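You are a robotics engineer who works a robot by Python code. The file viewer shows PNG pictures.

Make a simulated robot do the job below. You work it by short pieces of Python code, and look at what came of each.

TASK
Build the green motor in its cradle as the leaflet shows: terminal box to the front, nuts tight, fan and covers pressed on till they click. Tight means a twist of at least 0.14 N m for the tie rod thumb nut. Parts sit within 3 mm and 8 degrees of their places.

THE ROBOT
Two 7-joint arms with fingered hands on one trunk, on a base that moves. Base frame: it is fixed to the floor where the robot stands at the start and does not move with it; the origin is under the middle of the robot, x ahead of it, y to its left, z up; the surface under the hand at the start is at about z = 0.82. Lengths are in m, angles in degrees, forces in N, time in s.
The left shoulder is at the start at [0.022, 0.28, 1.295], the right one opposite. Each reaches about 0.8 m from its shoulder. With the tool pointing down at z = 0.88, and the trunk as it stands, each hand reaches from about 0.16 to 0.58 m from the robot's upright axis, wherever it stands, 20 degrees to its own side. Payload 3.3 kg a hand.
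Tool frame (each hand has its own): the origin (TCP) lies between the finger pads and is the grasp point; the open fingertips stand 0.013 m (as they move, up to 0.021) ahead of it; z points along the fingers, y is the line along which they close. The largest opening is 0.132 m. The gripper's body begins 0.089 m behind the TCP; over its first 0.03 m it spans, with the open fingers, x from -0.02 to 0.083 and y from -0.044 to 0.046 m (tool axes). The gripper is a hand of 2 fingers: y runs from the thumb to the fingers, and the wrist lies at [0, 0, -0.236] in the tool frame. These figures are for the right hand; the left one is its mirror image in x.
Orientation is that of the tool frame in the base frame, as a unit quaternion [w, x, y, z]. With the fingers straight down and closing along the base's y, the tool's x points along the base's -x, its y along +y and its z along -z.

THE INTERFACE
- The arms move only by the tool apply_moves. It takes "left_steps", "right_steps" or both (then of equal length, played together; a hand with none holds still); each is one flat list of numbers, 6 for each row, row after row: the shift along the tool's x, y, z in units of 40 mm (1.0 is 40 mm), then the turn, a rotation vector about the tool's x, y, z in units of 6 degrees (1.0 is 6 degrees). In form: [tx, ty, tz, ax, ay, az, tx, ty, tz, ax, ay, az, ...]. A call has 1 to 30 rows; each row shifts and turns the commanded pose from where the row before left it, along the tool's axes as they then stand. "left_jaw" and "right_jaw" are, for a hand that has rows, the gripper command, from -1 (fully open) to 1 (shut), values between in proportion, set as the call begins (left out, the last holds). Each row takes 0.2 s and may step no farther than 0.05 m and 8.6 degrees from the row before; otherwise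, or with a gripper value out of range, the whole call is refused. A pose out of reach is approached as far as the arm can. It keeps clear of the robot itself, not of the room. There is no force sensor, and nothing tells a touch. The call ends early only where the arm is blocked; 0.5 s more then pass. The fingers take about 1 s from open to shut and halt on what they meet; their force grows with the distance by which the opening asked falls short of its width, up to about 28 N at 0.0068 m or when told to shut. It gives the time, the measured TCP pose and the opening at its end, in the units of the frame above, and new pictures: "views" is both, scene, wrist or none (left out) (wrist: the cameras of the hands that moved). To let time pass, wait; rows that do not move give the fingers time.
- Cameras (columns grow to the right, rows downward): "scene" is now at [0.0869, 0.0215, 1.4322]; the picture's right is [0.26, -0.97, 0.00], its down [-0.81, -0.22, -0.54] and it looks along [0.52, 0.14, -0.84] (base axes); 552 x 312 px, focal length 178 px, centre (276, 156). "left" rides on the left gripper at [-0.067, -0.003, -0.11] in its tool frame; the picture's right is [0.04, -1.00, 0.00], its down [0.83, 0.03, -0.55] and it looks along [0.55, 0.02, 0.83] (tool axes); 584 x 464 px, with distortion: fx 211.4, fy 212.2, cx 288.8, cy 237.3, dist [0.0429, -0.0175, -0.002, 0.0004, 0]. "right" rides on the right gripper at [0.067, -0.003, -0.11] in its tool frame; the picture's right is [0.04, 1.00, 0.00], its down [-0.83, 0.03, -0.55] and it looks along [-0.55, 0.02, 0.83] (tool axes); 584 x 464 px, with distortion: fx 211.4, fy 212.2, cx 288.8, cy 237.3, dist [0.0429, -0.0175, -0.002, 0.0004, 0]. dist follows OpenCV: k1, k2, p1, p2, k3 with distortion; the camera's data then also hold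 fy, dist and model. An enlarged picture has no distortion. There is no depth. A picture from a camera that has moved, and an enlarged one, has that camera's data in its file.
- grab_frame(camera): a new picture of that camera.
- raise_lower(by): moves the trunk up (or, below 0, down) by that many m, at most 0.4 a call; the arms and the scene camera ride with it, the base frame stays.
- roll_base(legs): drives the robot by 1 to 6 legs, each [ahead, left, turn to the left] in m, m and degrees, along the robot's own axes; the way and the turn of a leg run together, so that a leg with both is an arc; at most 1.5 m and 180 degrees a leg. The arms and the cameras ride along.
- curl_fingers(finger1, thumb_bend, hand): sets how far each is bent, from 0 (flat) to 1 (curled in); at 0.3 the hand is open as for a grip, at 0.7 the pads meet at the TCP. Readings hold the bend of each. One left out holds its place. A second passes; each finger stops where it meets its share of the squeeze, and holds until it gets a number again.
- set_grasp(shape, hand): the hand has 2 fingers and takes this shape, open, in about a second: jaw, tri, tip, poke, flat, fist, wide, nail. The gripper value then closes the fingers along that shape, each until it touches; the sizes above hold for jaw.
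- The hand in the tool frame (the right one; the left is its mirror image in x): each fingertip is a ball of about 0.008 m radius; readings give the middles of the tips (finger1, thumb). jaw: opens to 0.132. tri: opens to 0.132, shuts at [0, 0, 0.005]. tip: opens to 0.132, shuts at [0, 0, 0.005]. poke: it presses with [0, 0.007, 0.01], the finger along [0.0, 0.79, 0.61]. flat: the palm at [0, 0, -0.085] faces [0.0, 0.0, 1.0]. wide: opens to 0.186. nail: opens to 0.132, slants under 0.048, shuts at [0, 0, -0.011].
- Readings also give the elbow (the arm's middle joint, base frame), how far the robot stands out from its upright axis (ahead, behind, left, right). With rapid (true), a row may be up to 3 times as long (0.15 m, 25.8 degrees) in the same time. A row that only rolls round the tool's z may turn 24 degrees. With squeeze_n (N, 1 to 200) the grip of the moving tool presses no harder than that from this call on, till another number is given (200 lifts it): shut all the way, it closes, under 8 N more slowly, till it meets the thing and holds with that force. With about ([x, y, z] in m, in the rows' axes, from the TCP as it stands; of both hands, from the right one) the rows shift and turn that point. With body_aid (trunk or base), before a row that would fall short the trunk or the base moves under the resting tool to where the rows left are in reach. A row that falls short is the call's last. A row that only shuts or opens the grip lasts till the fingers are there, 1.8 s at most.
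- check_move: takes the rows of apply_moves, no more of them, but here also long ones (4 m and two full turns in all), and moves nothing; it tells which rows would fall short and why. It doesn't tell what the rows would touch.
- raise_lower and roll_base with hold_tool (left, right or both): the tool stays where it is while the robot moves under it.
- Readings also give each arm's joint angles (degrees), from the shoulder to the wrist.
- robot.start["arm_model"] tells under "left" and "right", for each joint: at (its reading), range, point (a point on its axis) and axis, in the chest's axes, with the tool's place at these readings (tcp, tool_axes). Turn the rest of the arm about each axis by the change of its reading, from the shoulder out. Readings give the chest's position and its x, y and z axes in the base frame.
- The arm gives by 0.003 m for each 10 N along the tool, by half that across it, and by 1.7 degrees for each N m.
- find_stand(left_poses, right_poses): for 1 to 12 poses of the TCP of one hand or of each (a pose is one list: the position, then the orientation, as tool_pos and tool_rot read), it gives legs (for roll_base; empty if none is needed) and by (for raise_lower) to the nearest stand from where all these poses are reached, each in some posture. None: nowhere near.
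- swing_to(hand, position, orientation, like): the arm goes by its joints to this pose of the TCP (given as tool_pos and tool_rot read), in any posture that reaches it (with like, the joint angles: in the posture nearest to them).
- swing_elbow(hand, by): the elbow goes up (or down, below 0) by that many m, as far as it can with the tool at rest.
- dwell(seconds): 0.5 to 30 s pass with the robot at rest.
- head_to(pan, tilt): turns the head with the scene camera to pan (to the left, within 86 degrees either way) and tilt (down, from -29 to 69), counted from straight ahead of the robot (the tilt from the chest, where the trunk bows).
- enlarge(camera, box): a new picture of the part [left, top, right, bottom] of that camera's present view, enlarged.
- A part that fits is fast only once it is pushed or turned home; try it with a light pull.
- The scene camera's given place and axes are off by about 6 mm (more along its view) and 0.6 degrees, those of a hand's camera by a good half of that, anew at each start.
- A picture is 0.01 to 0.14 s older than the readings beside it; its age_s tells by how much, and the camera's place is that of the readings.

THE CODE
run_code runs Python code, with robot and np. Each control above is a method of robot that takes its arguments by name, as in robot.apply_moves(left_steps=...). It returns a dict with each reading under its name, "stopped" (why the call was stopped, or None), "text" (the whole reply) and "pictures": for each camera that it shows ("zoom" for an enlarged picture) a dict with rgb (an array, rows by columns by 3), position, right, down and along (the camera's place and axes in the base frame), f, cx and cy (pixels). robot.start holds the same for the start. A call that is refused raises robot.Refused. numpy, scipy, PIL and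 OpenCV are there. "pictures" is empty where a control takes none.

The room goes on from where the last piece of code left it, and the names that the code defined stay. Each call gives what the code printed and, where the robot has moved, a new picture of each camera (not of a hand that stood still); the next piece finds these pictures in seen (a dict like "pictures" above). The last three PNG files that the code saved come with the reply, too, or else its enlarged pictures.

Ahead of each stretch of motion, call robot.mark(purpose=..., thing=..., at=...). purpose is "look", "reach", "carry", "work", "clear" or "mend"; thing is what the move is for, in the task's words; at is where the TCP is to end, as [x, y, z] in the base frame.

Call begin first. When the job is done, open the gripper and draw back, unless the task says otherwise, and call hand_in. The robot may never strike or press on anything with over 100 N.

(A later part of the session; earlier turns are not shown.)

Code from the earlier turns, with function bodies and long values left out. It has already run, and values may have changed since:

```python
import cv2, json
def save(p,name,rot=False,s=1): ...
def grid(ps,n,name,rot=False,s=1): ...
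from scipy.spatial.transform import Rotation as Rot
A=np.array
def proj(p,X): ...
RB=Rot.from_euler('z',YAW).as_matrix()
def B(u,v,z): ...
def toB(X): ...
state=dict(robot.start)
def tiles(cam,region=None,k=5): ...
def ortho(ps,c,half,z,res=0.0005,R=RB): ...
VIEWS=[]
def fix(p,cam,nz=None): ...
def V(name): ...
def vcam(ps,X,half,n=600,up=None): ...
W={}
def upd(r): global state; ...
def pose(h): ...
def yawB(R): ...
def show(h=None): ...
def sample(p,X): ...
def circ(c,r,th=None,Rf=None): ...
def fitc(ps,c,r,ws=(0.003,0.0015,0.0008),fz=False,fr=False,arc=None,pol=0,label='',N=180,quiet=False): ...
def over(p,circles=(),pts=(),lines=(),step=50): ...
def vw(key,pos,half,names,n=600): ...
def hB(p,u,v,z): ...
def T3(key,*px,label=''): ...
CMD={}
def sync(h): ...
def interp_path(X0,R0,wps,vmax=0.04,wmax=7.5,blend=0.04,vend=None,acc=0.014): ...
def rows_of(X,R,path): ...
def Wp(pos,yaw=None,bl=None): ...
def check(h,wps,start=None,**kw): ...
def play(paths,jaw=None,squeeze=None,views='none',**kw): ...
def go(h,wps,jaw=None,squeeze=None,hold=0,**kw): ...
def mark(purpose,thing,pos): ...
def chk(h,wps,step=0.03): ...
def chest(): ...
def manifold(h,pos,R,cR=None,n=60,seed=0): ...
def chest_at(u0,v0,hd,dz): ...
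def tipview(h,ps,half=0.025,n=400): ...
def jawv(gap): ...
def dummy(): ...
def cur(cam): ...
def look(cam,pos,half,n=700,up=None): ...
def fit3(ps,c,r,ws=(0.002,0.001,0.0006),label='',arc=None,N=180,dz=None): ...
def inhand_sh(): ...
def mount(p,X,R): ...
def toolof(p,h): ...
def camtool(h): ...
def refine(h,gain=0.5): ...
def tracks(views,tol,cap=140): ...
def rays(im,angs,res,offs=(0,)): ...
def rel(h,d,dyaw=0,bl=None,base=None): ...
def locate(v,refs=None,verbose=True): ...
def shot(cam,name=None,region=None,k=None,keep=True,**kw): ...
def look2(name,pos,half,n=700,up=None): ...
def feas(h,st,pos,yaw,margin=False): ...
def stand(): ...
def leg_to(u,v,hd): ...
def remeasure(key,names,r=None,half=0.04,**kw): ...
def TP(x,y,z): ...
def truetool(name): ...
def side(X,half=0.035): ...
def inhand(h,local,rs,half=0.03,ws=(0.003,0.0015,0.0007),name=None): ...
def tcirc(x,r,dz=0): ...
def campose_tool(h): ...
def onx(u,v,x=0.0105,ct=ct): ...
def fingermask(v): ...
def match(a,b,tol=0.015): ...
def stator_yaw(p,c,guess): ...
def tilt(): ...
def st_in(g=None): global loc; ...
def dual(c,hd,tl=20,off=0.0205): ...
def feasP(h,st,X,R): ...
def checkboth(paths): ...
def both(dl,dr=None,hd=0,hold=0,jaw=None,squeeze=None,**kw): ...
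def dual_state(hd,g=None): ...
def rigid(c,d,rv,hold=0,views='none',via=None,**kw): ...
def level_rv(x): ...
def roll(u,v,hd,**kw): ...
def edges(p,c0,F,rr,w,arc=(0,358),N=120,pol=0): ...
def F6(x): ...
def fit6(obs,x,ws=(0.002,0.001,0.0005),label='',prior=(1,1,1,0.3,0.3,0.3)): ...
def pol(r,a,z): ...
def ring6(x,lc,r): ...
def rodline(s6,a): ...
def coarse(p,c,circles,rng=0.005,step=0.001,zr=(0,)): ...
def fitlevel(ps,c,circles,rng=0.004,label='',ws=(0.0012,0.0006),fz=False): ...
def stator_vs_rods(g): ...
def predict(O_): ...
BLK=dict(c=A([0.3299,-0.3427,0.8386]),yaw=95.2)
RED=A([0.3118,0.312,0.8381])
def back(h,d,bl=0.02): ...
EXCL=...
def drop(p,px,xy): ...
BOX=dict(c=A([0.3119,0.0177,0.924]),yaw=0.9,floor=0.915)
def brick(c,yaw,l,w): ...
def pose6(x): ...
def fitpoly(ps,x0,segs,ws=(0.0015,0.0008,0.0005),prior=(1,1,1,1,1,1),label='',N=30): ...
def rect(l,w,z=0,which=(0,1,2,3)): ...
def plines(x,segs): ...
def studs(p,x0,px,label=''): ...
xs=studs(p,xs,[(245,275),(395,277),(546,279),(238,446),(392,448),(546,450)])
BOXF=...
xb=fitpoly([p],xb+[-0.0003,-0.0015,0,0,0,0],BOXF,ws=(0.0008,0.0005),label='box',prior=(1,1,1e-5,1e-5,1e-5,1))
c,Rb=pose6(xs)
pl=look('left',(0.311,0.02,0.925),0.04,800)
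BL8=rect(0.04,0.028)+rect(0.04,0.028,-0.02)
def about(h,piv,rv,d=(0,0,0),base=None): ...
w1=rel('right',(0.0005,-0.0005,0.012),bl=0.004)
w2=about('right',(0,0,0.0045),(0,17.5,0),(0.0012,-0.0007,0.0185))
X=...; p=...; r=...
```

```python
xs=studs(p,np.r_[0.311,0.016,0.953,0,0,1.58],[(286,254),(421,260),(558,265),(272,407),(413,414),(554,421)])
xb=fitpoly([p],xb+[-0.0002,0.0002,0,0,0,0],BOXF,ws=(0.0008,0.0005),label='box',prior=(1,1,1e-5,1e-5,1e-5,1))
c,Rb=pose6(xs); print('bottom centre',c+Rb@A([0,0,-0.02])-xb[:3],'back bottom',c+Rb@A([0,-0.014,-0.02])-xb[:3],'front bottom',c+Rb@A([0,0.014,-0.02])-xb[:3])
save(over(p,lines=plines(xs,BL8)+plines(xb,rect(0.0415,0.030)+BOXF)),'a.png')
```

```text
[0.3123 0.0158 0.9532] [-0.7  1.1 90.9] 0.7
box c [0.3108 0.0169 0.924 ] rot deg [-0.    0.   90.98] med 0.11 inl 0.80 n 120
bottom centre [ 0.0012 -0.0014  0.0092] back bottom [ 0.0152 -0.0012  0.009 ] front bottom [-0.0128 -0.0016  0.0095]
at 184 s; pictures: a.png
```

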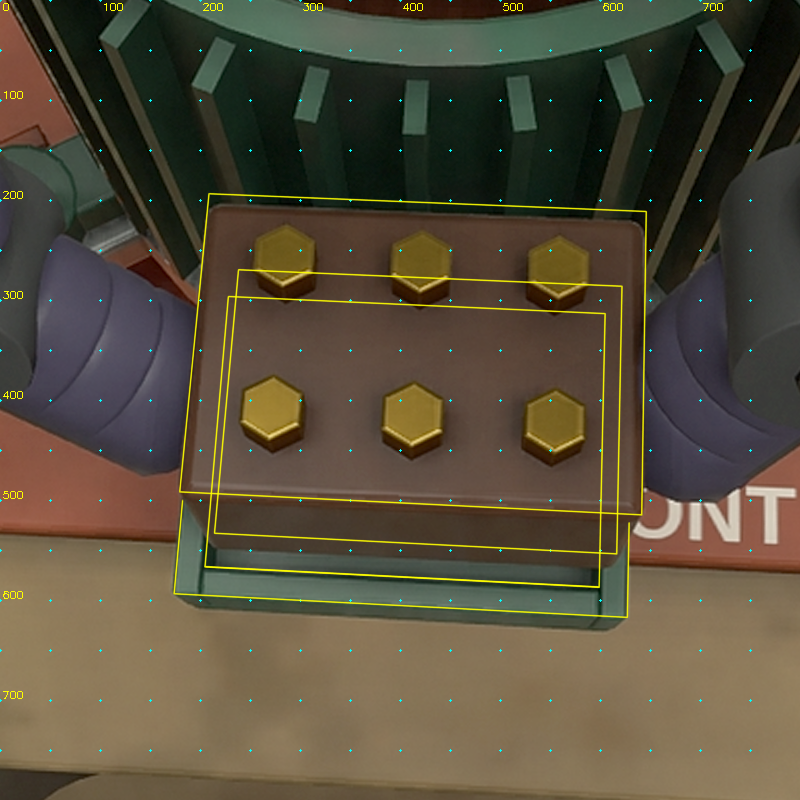

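```python
r=go('right',[rel('right',(-0.0002,0.0013,-0.0075))],vmax=0.004,acc=0.004)
X,R=camtool('right'); p=look('right',BOX['c']+[0,0,0.008],0.033,800); print(X,tilt())
xb=fitpoly([p],xb,BOXF,ws=(0.0012,0.0008,0.0005),label='box',prior=(1,1,1e-5,1e-5,1e-5,1))
save(over(p,lines=plines(xb,BOXF)),'a.png')
```

```text
right err mm [-2.12 -0.4  -0.09] deg [ 0.13 -0.01  0.33]
right B [0.3108 0.0163 0.9439] yaw 1.09 lean [-17.22   0.02] gap 0.0342 q [  94.  -14. -111.   73.  -70.   27.   87.] tips [-0.0004  0.0243  0.0048  0.0003 -0.0243  0.0039] t 184.4
[0.3125 0.0158 0.9444] [0.0107 0.0018]
box c [0.3112 0.0172 0.924 ] rot deg [-0.    0.   90.71] med 0.03 inl 0.72 n 120
at 184 s; pictures: scene, right, a.png
```

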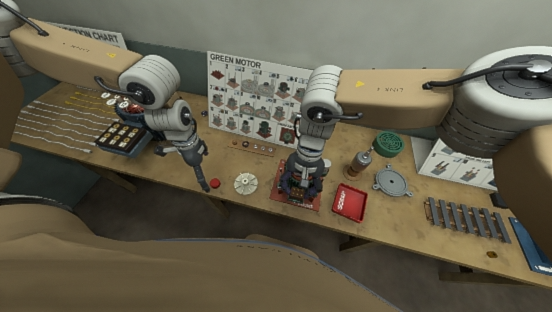

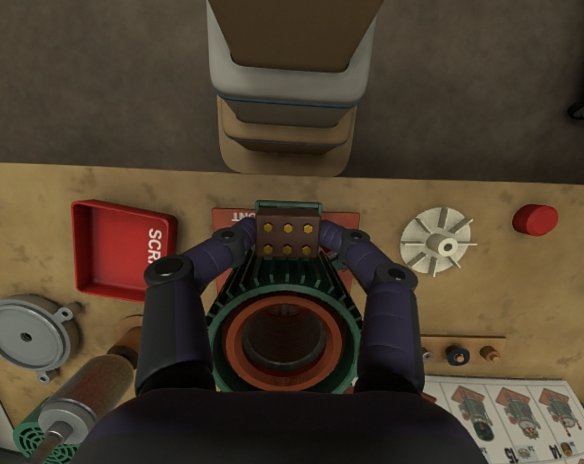

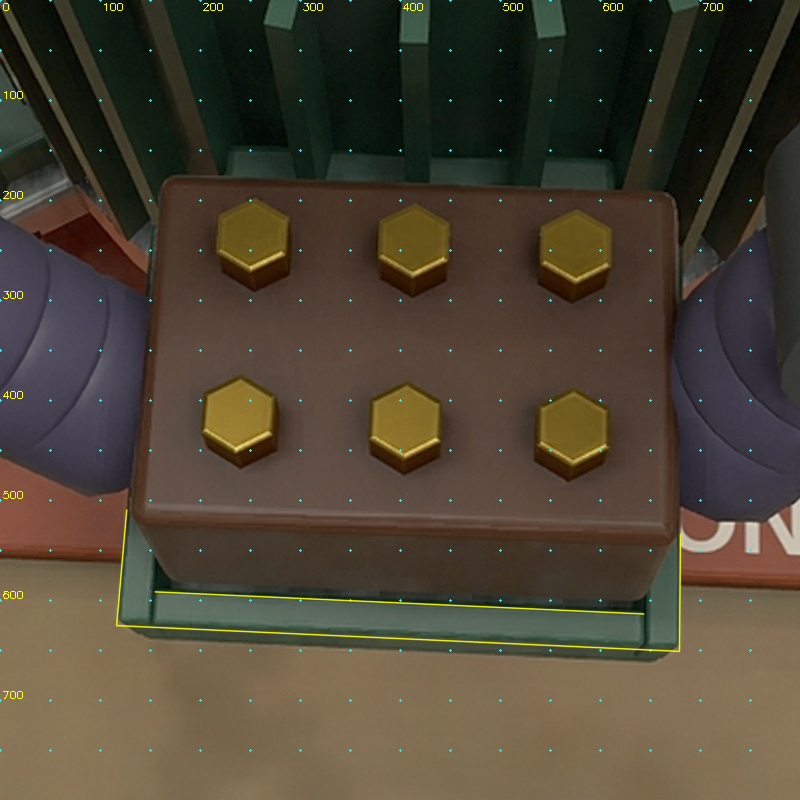

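```python
mark('carry','terminal block',(0.311,0.018,0.935))
r=play({'right':[rel('right',d) for d in [(0,0.0007,0),(0,0.0007,-0.002),(0,0.0007,-0.005),(0,0.0007,-0.0075),(0,0.0007,-0.009)]]})
X,R=camtool('right'); p=look('right',BOX['c']+[0,0,0.004],0.033,800); print(X,tilt())
xb=fitpoly([p],xb,BOXF,ws=(0.0012,0.0008,0.0005),label='box',prior=(1,1,1e-5,1e-5,1e-5,1))
save(over(p,lines=plines(xb,BOXF)),'a.png')
```

```text
right err mm [-1.14 -0.12  3.21] deg [ 0.13 -0.01  0.33]
right B [0.3118 0.0173 0.9382] yaw 1.09 lean [-17.22   0.02] gap 0.0345 q [  93.  -15. -112.   72.  -70.   27.   87.] tips [-0.0004  0.0243  0.0048  0.0003 -0.0243  0.0039] t 185.4
[0.3109 0.0179 0.9388] [0.0106 0.0018]
box c [0.3099 0.0179 0.924 ] rot deg [-0.    0.   91.28] med 0.08 inl 0.72 n 120
at 185 s; pictures: scene, right, a.png
```

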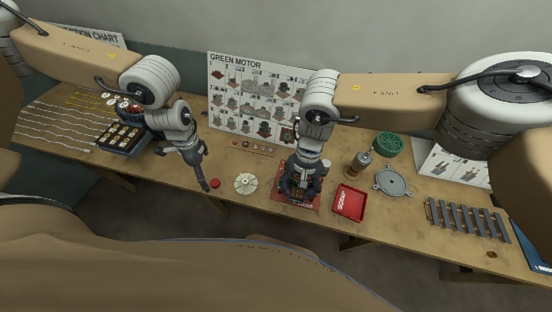

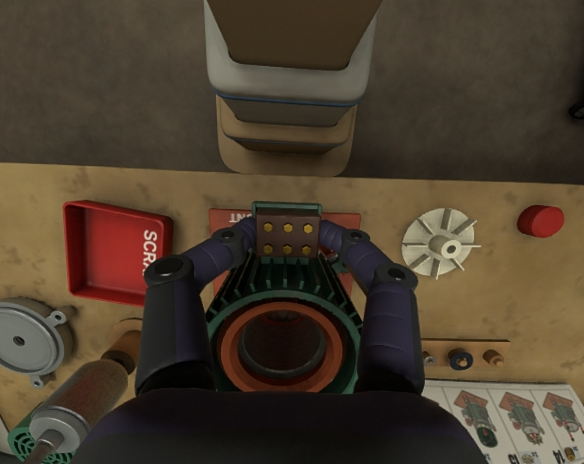

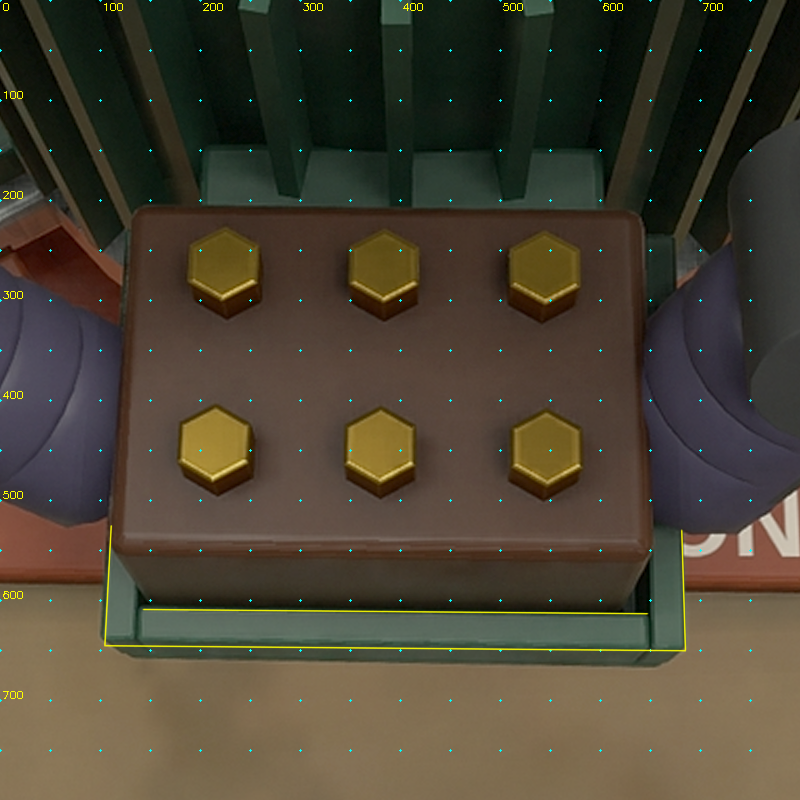

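```python
mark('clear','terminal block',(0.311,0.018,0.99))
r=play({'right':[rel('right',(0,-0.0003,0.0025))]*3},jaw={'right':jawv(0.056)})
X,R=camtool('right'); p=look('right',BOX['c']+[0,0,0.004],0.033,800); print(X,tilt())
xb=fitpoly([p],xb,BOXF,ws=(0.0012,0.0008,0.0005),label='box',prior=(1,1,1e-5,1e-5,1e-5,1))
save(over(p,lines=plines(xb,BOXF)+plines(xb+[0,0,0.0115,0,0,0],rect(0.0396,0.0274))),'a.png')
```

```text
right err mm [-1.38 -1.51  0.31] deg [ 0.13 -0.01  0.33]
right B [0.3116 0.0156 0.9378] yaw 1.09 lean [-17.22   0.02] gap 0.0572 q [  93.  -15. -112.   72.  -70.   27.   87.] tips [-0.0003  0.0373  0.0053 -0.0003 -0.036   0.0033] t 186.5
[0.3117 0.0155 0.9373] [0.0107 0.0018]
box c [0.3095 0.0166 0.924 ] rot deg [-0.    0.   90.82] med 0.07 inl 0.76 n 120
at 186 s; pictures: scene, right, a.png
```

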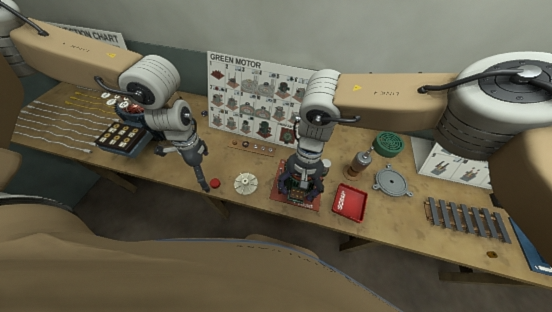

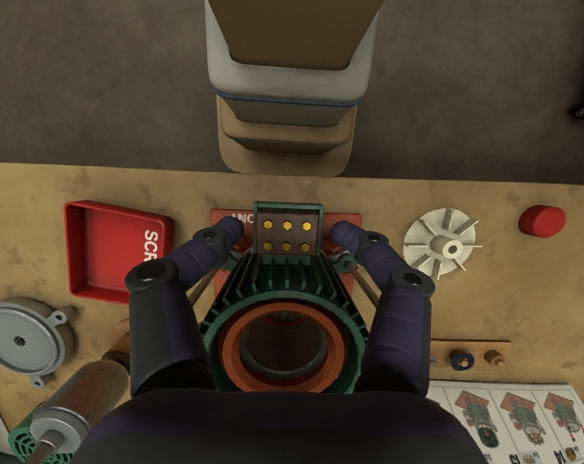

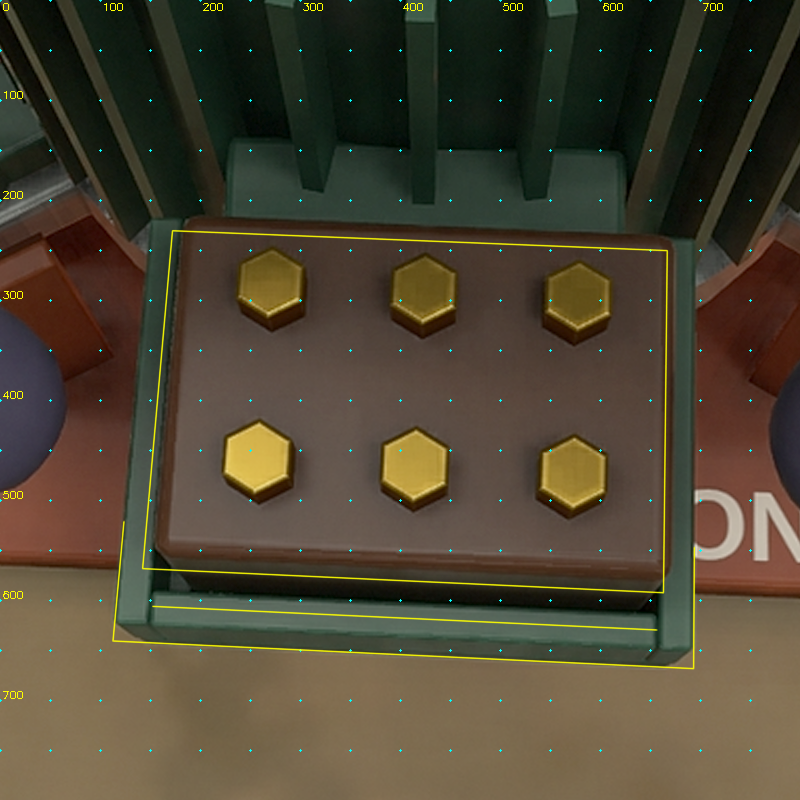

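```python
xs=studs(p,np.r_[0.311,0.016,0.935,0,0,1.58],[(271,279),(423,285),(577,292),(258,455),(415,463),(573,471)])
W['cov']=[vcam(V(k),B(0.53,-0.68,0.828),0.05,600) for k in ('start_right','e2_right')]+[look('scene',(0.53,-0.68,0.828),0.05,600)]
grid([over(q) for q in W['cov']],3,'a.png')
```

```text
[0.3119 0.016  0.9337] [ 0.4 -3.6 90.7] 0.9
at 186 s; pictures: a.png
```

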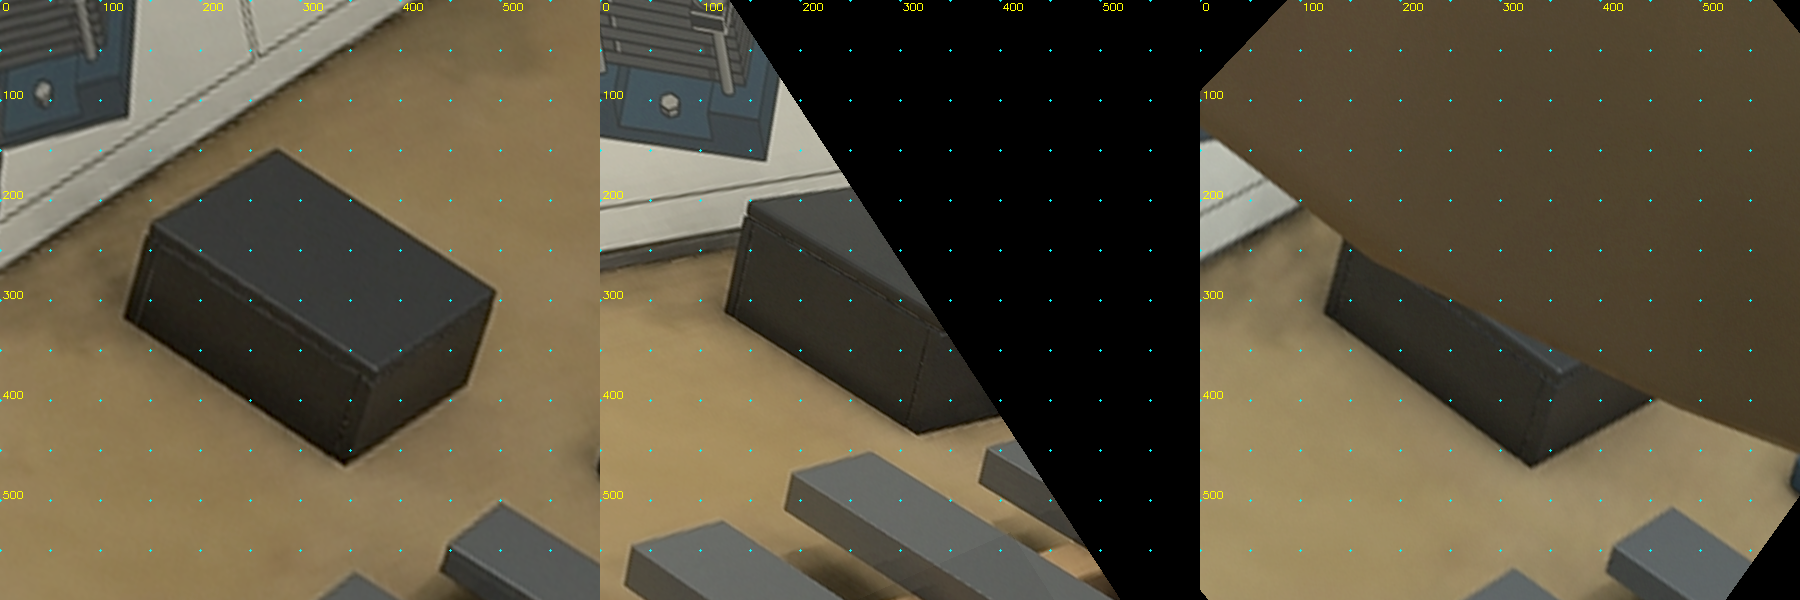

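```python
studs(W['blk'][0],np.r_[BLK['c'],0,0,1.66],[(228,269),(348,266),(468,263),(226,398),(350,395),(475,392)],'bench')
q=W['cov'][0]
bs=[hB(q,*px,0.818) for px in [(124,318),(345,465),(466,385)]]; print(bs)
print(T3('cov',(124,318),(725,313),(1324,314)),T3('cov',(345,465),(919,434),(1531,468)))
ts=[drop(q,px,b[:2]) for px,b in zip([(152,222),(376,368),(496,291)],bs)]; print(ts)
zt=np.mean([t[2] for t in ts]); cs=A([hB(q,*px,zt) for px in [(152,222),(376,368),(496,291),(277,149)]]); print(cs)
L=(cs[0]+cs[3]-cs[1]-cs[2])/2; Wd=(cs[0]+cs[1]-cs[2]-cs[3])/2; print(cs.mean(0),np.linalg.norm(L),np.linalg.norm(Wd),np.degrees(np.arctan2(L[1],L[0])))
print('leaflet foot',hB(q,0,272,0.818),hB(q,440,2,0.818))
print('rack',[hB(q,*px,0.835) for px in [(502,503),(447,541)]])
ps=[vcam(V('start_right'),B(0.52,-0.66,0.85),0.2,900),vcam(V('e2_right'),B(0.52,-0.62,0.85),0.2,900)]
grid([over(k) for k in ps],2,'a.png',s=0.9); W['covw']=ps
```

```text
bench [ 0.3304 -0.3427  0.8386] [-0.1 -0.2 94.9] 0.3
[array([ 0.5521, -0.6632,  0.818 ]), array([ 0.5051, -0.6623,  0.818 ]), array([ 0.504 , -0.6973,  0.818 ])]
 [ 0.5515 -0.662   0.8187] [0.23 0.1  0.18]
 [ 0.5044 -0.6611  0.8189] [0.22 0.09 0.26]
[ 0.5515 -0.662   0.8187] [ 0.5044 -0.6611  0.8189]
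[array([ 0.552 , -0.6632,  0.8385]), array([ 0.5051, -0.6623,  0.8387]), array([ 0.5042, -0.6972,  0.8383])]
[[ 0.552  -0.6632  0.8385]
 [ 0.5052 -0.6626  0.8385]
 [ 0.5041 -0.697   0.8385]
 [ 0.551  -0.6981  0.8385]]
[ 0.528  -0.6802  0.8385] 0.046892272209955656 0.03464087108487158 -1.0819430326123378
leaflet foot [ 0.573  -0.6556  0.818 ] [ 0.5724 -0.7895  0.818 ]
rack [array([ 0.4738, -0.6552,  0.835 ]), array([ 0.4743, -0.6399,  0.835 ])]
at 186 s; pictures: a.png
```

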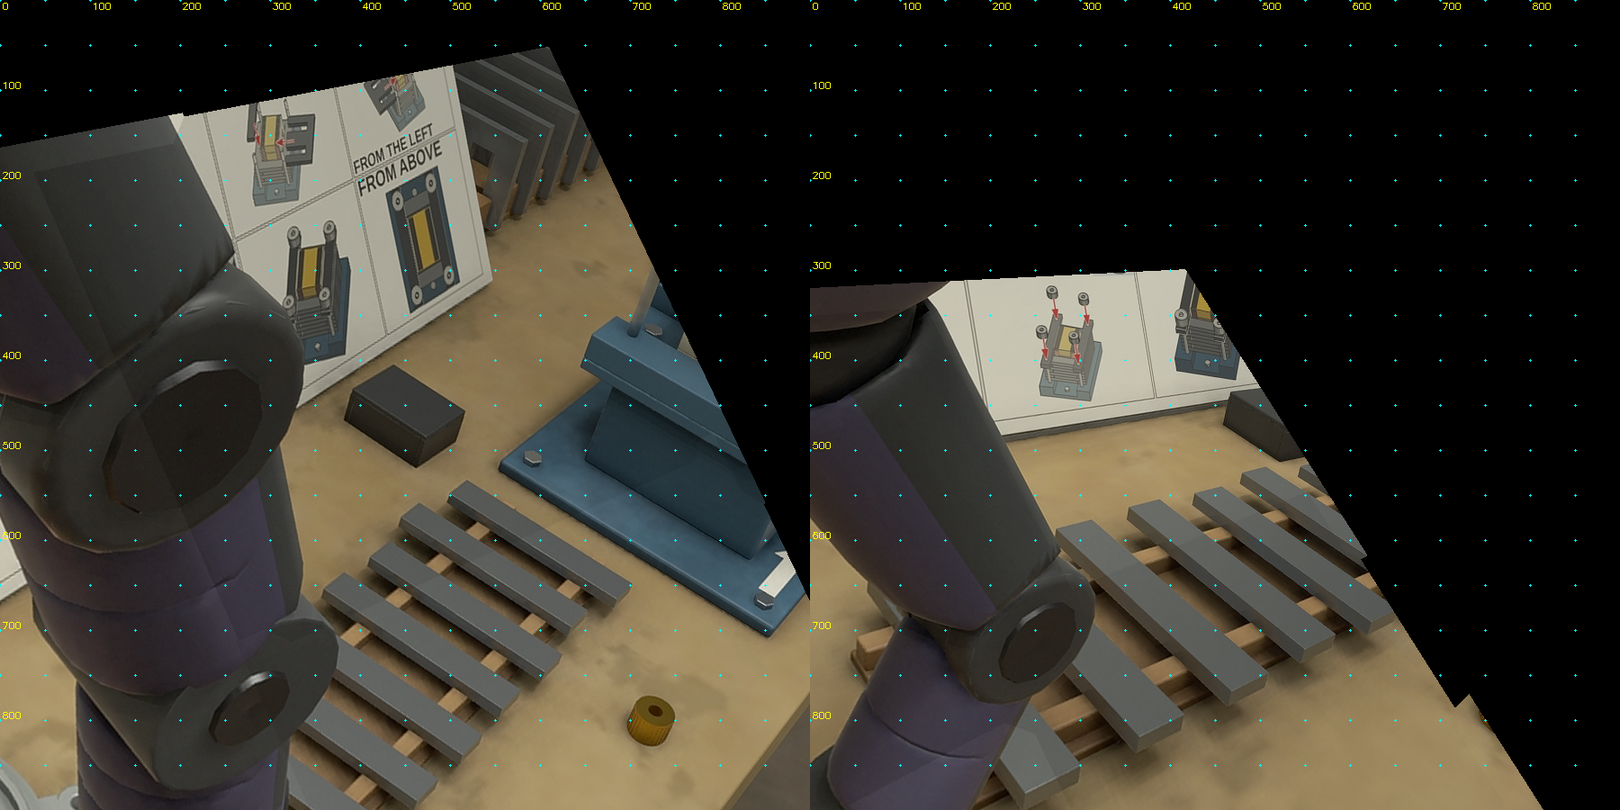

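```python
def toolplane(h,ps=None,x=0.0,res=0.00025,yr=(-0.1,0.1),zr=(-0.1,0.03)):
    p0=cur(h); X,R=toolof(p0,h); p=fix(p0,h); ps=[fix(q,h) for q in tiles(h,[80,170,500,420],2.6)]
    ys=np.arange(*yr,res); zs=np.arange(*zr,res); Y,Z=np.meshgrid(ys,zs); P=X+np.stack([np.full(Y.size,x),Y.ravel(),Z.ravel()],1)@R.T
    out=np.zeros(Y.shape+(3,),np.uint8)
    for q in ps:
        uv=proj(q,P).astype(np.float32).reshape(Y.shape+(2,)); hh,w=q['rgb'].shape[:2]; m=(uv[...,0]>1)&(uv[...,0]<w-1)&(uv[...,1]>1)&(uv[...,1]<hh-1)
        out[m]=cv2.remap(q['rgb'],uv[...,0]-.5,uv[...,1]-.5,cv2.INTER_CUBIC)[m]
    out=(255*(out/255.)**0.7).astype(np.uint8)
    for y in np.arange(-0.1,0.101,0.01):
        i=int((y-yr[0])/res); cv2.line(out,(i,0),(i,out.shape[0]),(0,255,255) if abs(round(y*100))%5==0 else (0,120,120),1)
    for z in np.arange(-0.1,0.031,0.01):
        i=int((z-zr[0])/res); cv2.line(out,(0,i),(out.shape[1],i),(0,255,255) if abs(round(z*100))%5==0 else (0,120,120),1)
    return out
save(toolplane('right'),'a.png',s=1.5)
W['lf']=[vcam(V(k),B(0.62,-0.58,0.90),0.14,800) for k in ('start_right','e2_right')]
grid([over(k) for k in W['lf']],2,'b.png')
```

```text
at 186 s; pictures: a.png, b.png
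```

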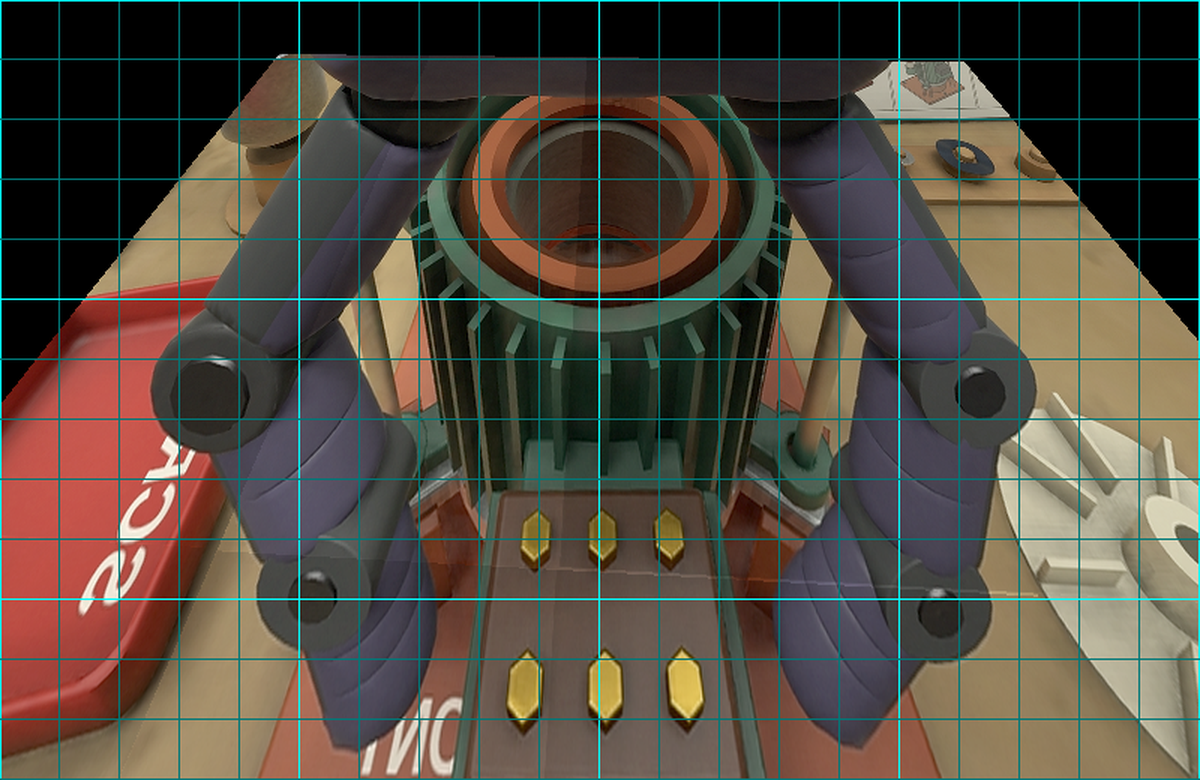

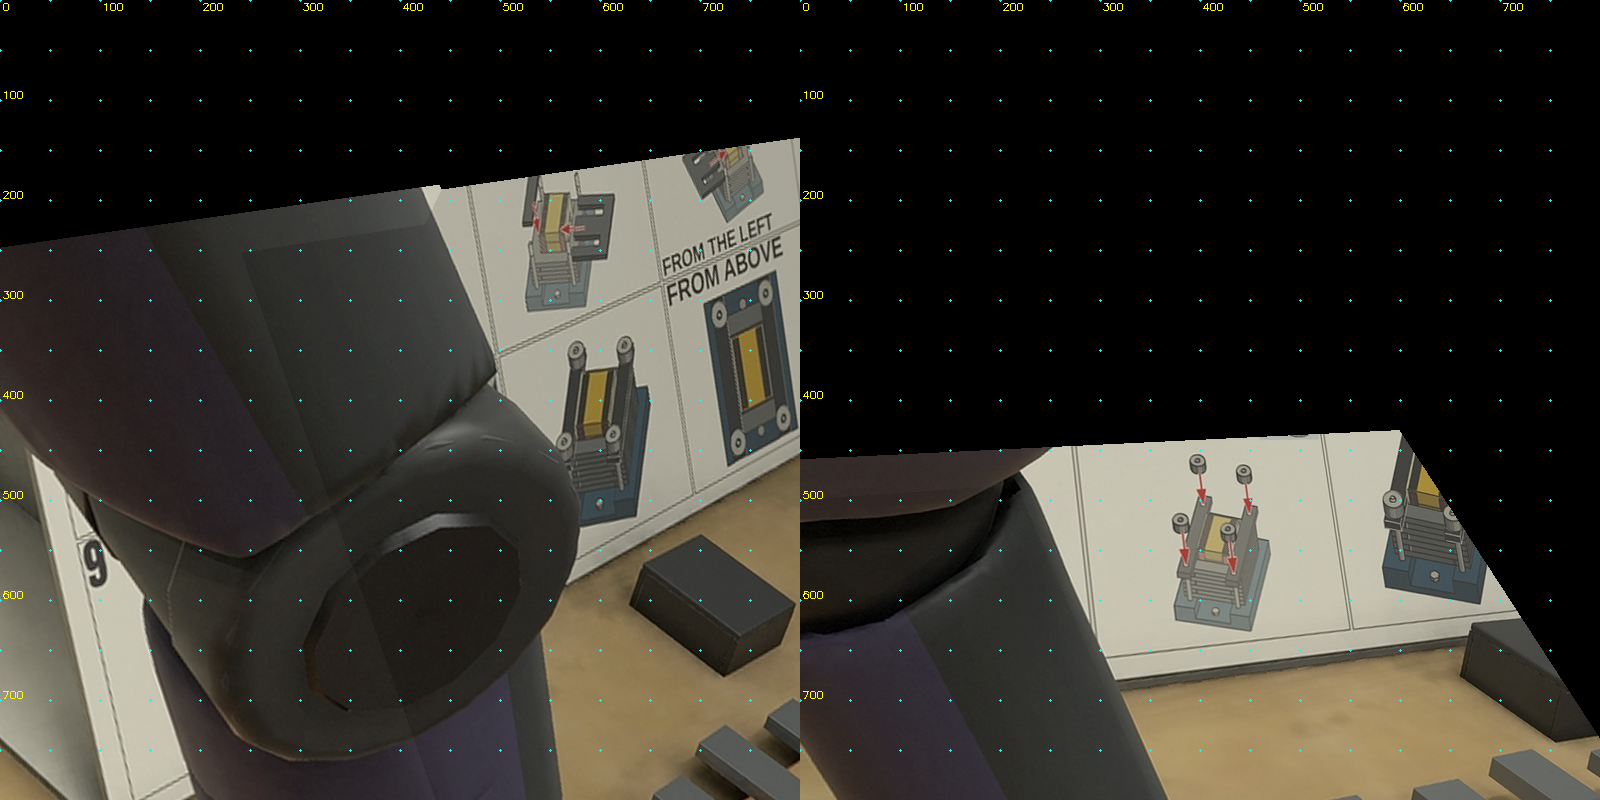

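```python
print(T3('lf',(576,350),(1393,498)),T3('lf',(600,503),(1435,575)))
COV=dict(c=A([0.528,-0.6800,0.8385]),yaw=-1.1)
am=robot.start['arm_model']['right']; print([ (j['range']) for j in (am['joints'] if 'joints' in am else [])] or am.keys())
def qs(st,tasks):
    print(st)
    for h,n,ps,y in tasks:
        q,e=feas(h,st,ps,y); print('    %-6s %-9s e %3.0f'%(h,n,e*1e3),np.round(q))
tasks=[('right','cover',(0.528,-0.68,0.834),89),('right','coverup',(0.5,-0.64,0.93),89),('right','box',(0.312,0.018,0.94),1),('left','cup',(0.43,-0.05,0.955),120),('left','cupup',(0.43,-0.05,1.0),120),('right','rotorup',(0.389,0.02,1.11),30)]
for st in [(0.11,-0.06,12,0),(0.11,-0.09,8,0),(0.10,-0.13,3,0),(0.09,-0.01,3,0)]: qs(st,tasks)
```

```text
[ 0.6432 -0.708   0.8576] [10.86 10.86]
 [ 0.5816 -0.6696  0.8443] [0.09 0.09]
[ 0.6432 -0.708   0.8576] [ 0.5816 -0.6696  0.8443]
dict_keys(['at', 'range', 'point', 'axis', 'slides', 'tcp', 'tool_axes'])
(0.11, -0.06, 12, 0)
    right  cover     e   0 [  79.   63. -144.   42.  -33.   38.  -74.]
    right  coverup   e   0 [ 122.   81. -145.   73.  -67.   11.  -85.]
    right  box       e   0 [  88.  -21. -100.   97.  -82.   -4.  129.]
    left   cup       e   6 [ 90. -21. -97.  69. -82.   1.  19.]
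    left   cupup     e   4 [ 99. -21. -97.  73. -82.   9.  22.]
    right  rotorup   e   0 [ 134.  -14. -109.   96.  -54.   38.   97.]
(0.11, -0.09, 8, 0)
    right  cover     e   0 [  84.   57. -145.   47.  -36.   32.  -71.]
    right  coverup   e   0 [ 117.   72. -145.   79.  -62.   13.  -75.]
    right  box       e  26 [ 84. -21. -96.  91. -82.  -7. 118.]
    left   cup       e   0 [ 116.  -21. -131.   91.  -40.   22.   45.]
    left   cupup     e   0 [ 126.  -21. -131.   94.  -34.   28.   50.]
    right  rotorup   e   8 [ 126.  -21. -100.   81.  -70.   34.   84.]
(0.1, -0.13, 3, 0)
    right  cover     e   0 [  85.   46. -145.   47.  -37.   32.  -66.]
    right  coverup   e   0 [ 112.   58. -145.   80.  -55.   17.  -64.]
    right  box       e  60 [ 78. -21. -91.  84. -82. -13. 105.]
    left   cup       e   0 [ 119.  -12. -137.  102.  -34.   17.   48.]
    left   cupup     e   0 [ 126.   -9. -133.  105.  -36.   22.   49.]
    right  rotorup   e  52 [113. -21. -86.  75. -82.  19.  73.]
(0.09, -0.01, 3, 0)
    right  cover     e  50 [  76.   47. -145.   26.  -30.   46.  -75.]
    right  coverup   e   0 [  94.   51. -145.   34.  -56.   43.  -90.]
    right  box       e   0 [ 103.  -21. -113.  104.  -61.    5.  125.]
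    left   cup       e   9 [ 89. -21. -97.  63. -82.   1.  22.]
    left   cupup     e   8 [ 98. -21. -97.  67. -82.  10.  25.]
    right  rotorup   e   0 [ 136.  -14. -113.   95.  -51.   39.   88.]
at 186 s; pictures: none, as the robot has not moved
```

```python
print({k:v for k,v in state.items() if 'stand' in k or 'out' in k or 'ahead' in k})
allv=[v['name'] for v in VIEWS]
ims=[]
sc=[fix(q,'scene') for q in tiles('scene',[180,150,552,312],4)]
for ps in (sc,V('e2_right'),V('e1_right'),V('start_right')):
    im=ortho(ps,(0.3,-0.25),(0.4,0.45),0.0,res=0.0015)
    for u in np.arange(-0.1,0.71,0.1): cv2.line(im,(0,int((0.7-u)/0.0015)),(im.shape[1],int((0.7-u)/0.0015)),(0,255,255) if abs(u-0.3)<1e-6 else (0,110,110),1)
    for v in np.arange(-0.7,0.21,0.1): cv2.line(im,(int((0.2-v)/0.0015),0),(int((0.2-v)/0.0015),im.shape[0]),(0,255,255) if abs(v)<1e-6 else (0,110,110),1)
    ims.append((255*(im/255.)**0.7).astype(np.uint8))
grid(ims,2,'a.png')
```

```text
{"right joints allow a turn about the tool's z of": [90.0, -60.0], 'stands out': [0.405, 0.311, 0.548, 0.341]}
at 186 s; pictures: a.png
```

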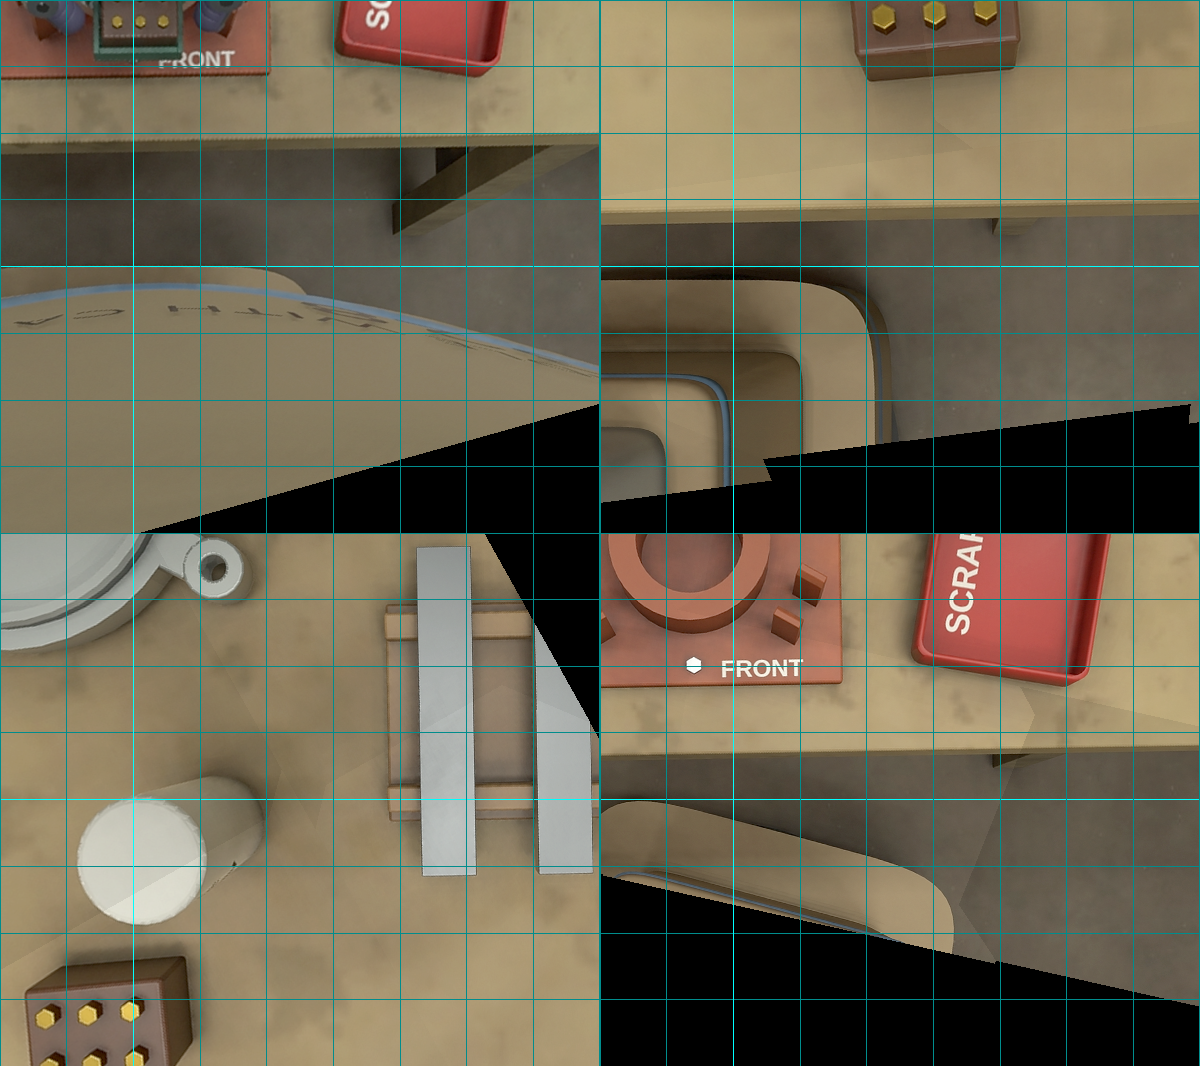

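```python
S2=(0.10,-0.115,4)
qs(S2+(0,),[('right','cover',(0.528,-0.68,0.834),89),('left','cup',(0.43,-0.05,0.955),120),('left','cupup',(0.43,-0.05,1.02),120)])
def preroll(pos,yaw,st):
    """bench pose now that becomes (pos,yaw) after rolling to st"""
    u0,v0,h0=stand(); d=Rot.from_euler('z',h0-st[2],degrees=True).apply([pos[0]-st[0],pos[1]-st[1],0])
    return (u0+d[0],v0+d[1],pos[2]),yaw+h0-st[2]
pr_,yr_=preroll((0.518,-0.675,0.93),89,S2); print(pr_,yr_, preroll((0.43,-0.05,1.02),120,S2))
pl=look2('e1_left',RED,0.03,500) if False else look('left',RED,0.03,500)
x=fitc([pl],RED,0.01355,fz=True,fr=True,ws=(0.002,0.001,0.0005),label='red'); print(camtool('left')[0],toB(CMD['left'][0]),toB(pose('left')[0]),truetool('e1_left')[0])
pR=interp_path(*CMD['right'],[rel('right',(0,0,0.035),bl=0.015),Wp((0.31,-0.10,1.0),10,0.05),Wp((0.36,-0.36,0.99),55,0.06),Wp(pr_,yr_)])
pL=interp_path(*CMD['left'],[Wp((RED[0],RED[1],0.8335),120)],vmax=0.02,acc=0.007)
print(len(pR),len(pL)); ok=checkboth({'left':pL,'right':pR}); dummy()
```

```text
(0.1, -0.115, 4, 0)
    right  cover     e   0 [  84.   47. -144.   44.  -37.   34.  -68.]
    left   cup       e   0 [ 119.  -15. -136.   98.  -34.   19.   48.]
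    left   cupup     e   0 [ 128.  -12. -131.  102.  -36.   27.   49.]
(np.float64(0.39887292946187813), np.float64(-0.5767095298943644), 0.93) 85.0 ((np.float64(0.35468508912909186), np.float64(0.05290657120750893), 1.02), 116.0)
red c [0.3113 0.3114 0.8381] dia 0.0271 med 0.04 inl 1.00 n 180
[0.3128 0.3123 0.9319] [0.312 0.312 0.931] [0.3115 0.3132 0.9323] [0.3132 0.3116 0.9321]
19 7
every row is in reach
at 186 s; pictures: scene, z.png
```

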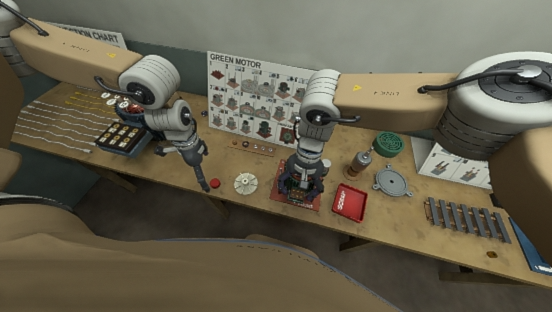

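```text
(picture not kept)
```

```python
pL=interp_path(*CMD['left'],[Wp((0.3108,0.3116,0.8333),120)],vmax=0.012,acc=0.004)
mark('reach','red cap',(0.311,0.312,0.834))
r=play({'left':pL,'right':pR},jaw={'left':1-0.05/0.093})
REDC=[(0.01355,0),(0.0178,-0.0038)]
p,x,loc,ax=inhand('left',(0,0,-0.004),REDC,ws=(0.002,0.001,0.0006))
ps=look('scene',(0.311,0.02,0.93),0.035,700)
grid([over(p,lines=[tcirc(x,*c) for c in REDC]),over(ps)],2,'a.png')
```

```text
left err mm [ 0.05 -2.02  0.5 ] deg [0.07 0.09 0.33]
left B [0.3109 0.3096 0.8338] yaw 120.33 lean [-0.09  0.07] gap 0.0505 q [  84.   42. -124.  113.  -55.  -19.    6.] tips [ 0.0001  0.0326  0.0049 -0.0002 -0.0341  0.0041] t 190.9
right err mm [ 0.08 -5.34  1.2 ] deg [0.12 0.23 0.08]
right B [ 0.3989 -0.5821  0.9312] yaw 85.08 lean [-0.23  0.12] gap 0.0569 q [  98.   60. -125.   57.  -67.   18.  -85.] tips [-0.0003  0.0373  0.0053 -0.0003 -0.036   0.0033] t 190.9
 c [0.3111 0.3122 0.8372] lean deg (u,v) [ 0.   -0.02] med 0.06 inl 0.94 n 334
in hand [-0.002  -0.0015 -0.0037] axis [-0.0019  0.0012 -1.    ]
at 191 s; pictures: scene, right, left, a.png
```

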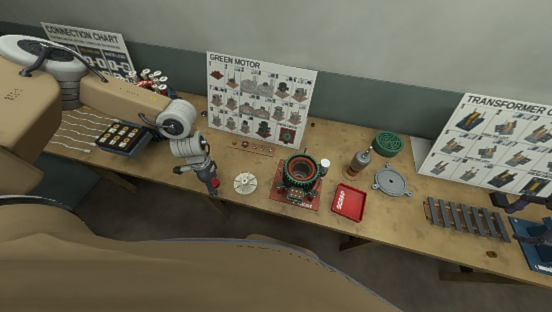

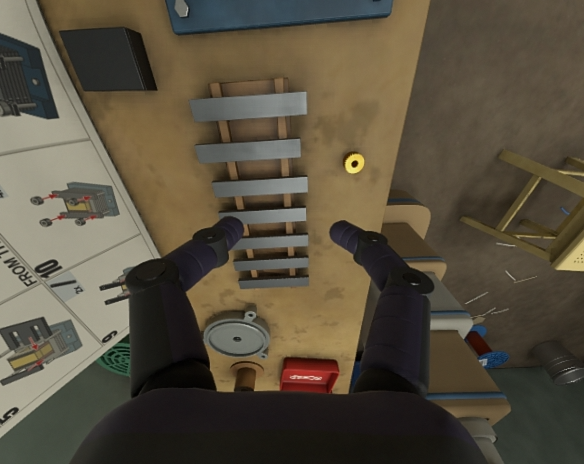

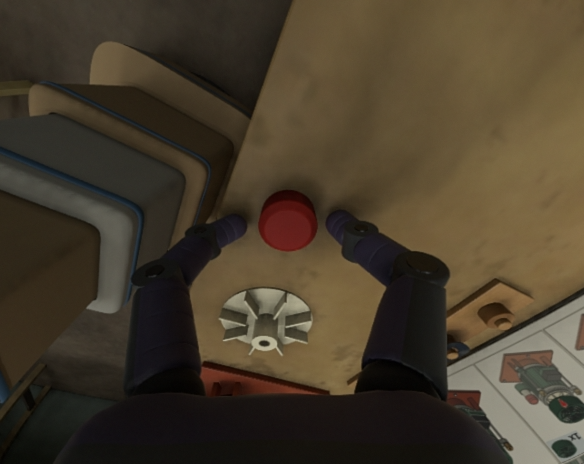

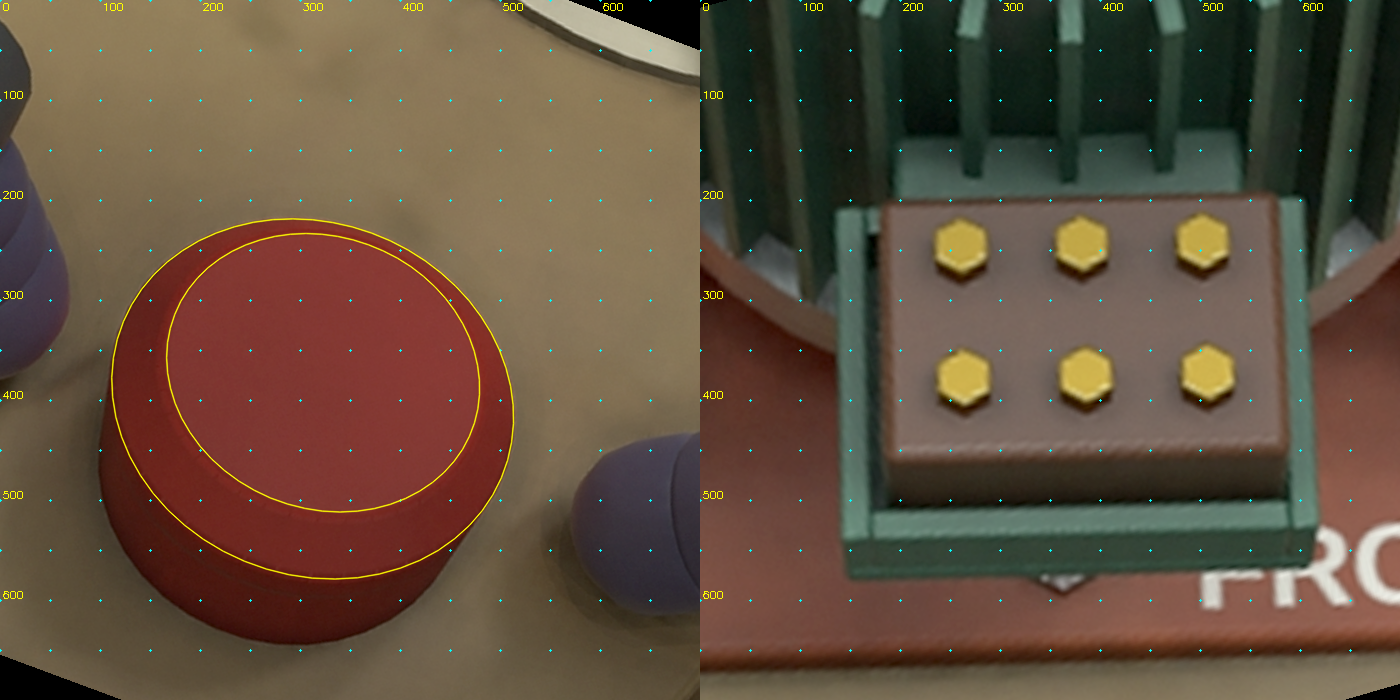

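```python
EXCL+= [(A([0.387,-0.371]),0.04),(A([0.33,-0.343]),0.04),(A([0.312,0.312]),0.04)]
shot('right','g0_right')
X,R=CMD['left']
r=play({'left':[(X+R@A([-0.002,-0.0008,0]),R)]*5},jaw={'left':1},squeeze=16)
p,x,loc,ax=inhand('left',(0,0,-0.0037),REDC,ws=(0.002,0.001,0.0006))
pl_,yl_=preroll((0.43,-0.05,1.02),120,S2)
X=toB(CMD['left'][0]); wps=[Wp((X[0],X[1],0.90),None,0.05),Wp((0.335,0.19,1.025),None,0.05),Wp(pl_,yl_)]
r=chk('left',wps); dummy()
```

```text
locate g0_right feat 29 pts 5 nz(B mm) [0.08 0.68 0.26] [0.05 0.02 0.01] sd [0.43 0.4  0.35 0.07 0.08 0.06]
left err mm [ 0.82 -1.27  0.3 ] deg [0.07 0.09 0.33]
left B [0.3113 0.3125 0.8336] yaw 120.33 lean [-0.09  0.07] gap 0.0337 q [  84.   43. -124.  113.  -55.  -19.    6.] tips [-0.0005  0.0254  0.004   0.0002 -0.0189  0.004 ] t 192.4
 c [0.3112 0.3153 0.8407] lean deg (u,v) [15.44  5.41] med 0.21 inl 0.58 n 192
in hand [-0.0014 -0.0011 -0.0075] axis [ 0.0526 -0.278  -0.9591]
13 rows: every row is in reach
at 192 s; pictures: scene, left, z.png
```

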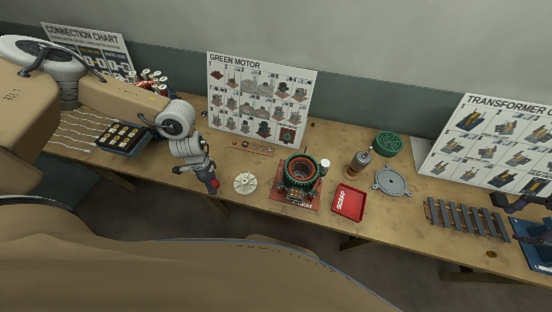

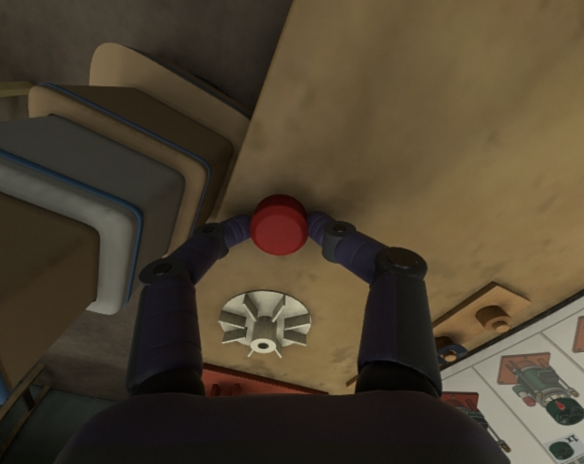

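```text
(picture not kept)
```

```python
X,R=camtool('left'); p=look('left',X+toB(R@A([0,0.003,-0.004])),0.03,700)
c=coarse(p,X+toB(R@A([0,0.003,-0.004])),REDC,rng=0.004,step=0.0007,zr=(-0.001,0,0.001,0.002))
x=fit3([p],c,REDC,ws=(0.0012,0.0008,0.0005)); loc=R.T@RB@(x[:3]-X); print(loc)
save(over(p,lines=[tcirc(x,*c) for c in REDC+[(0.0178,-0.020)]]),'a.png')
```

```text
c [0.3075 0.3115 0.8384] lean deg (u,v) [-0.89 -0.77] med 0.07 inl 0.98 n 355
[-0.0001  0.004  -0.0052]
at 192 s; pictures: a.png
```

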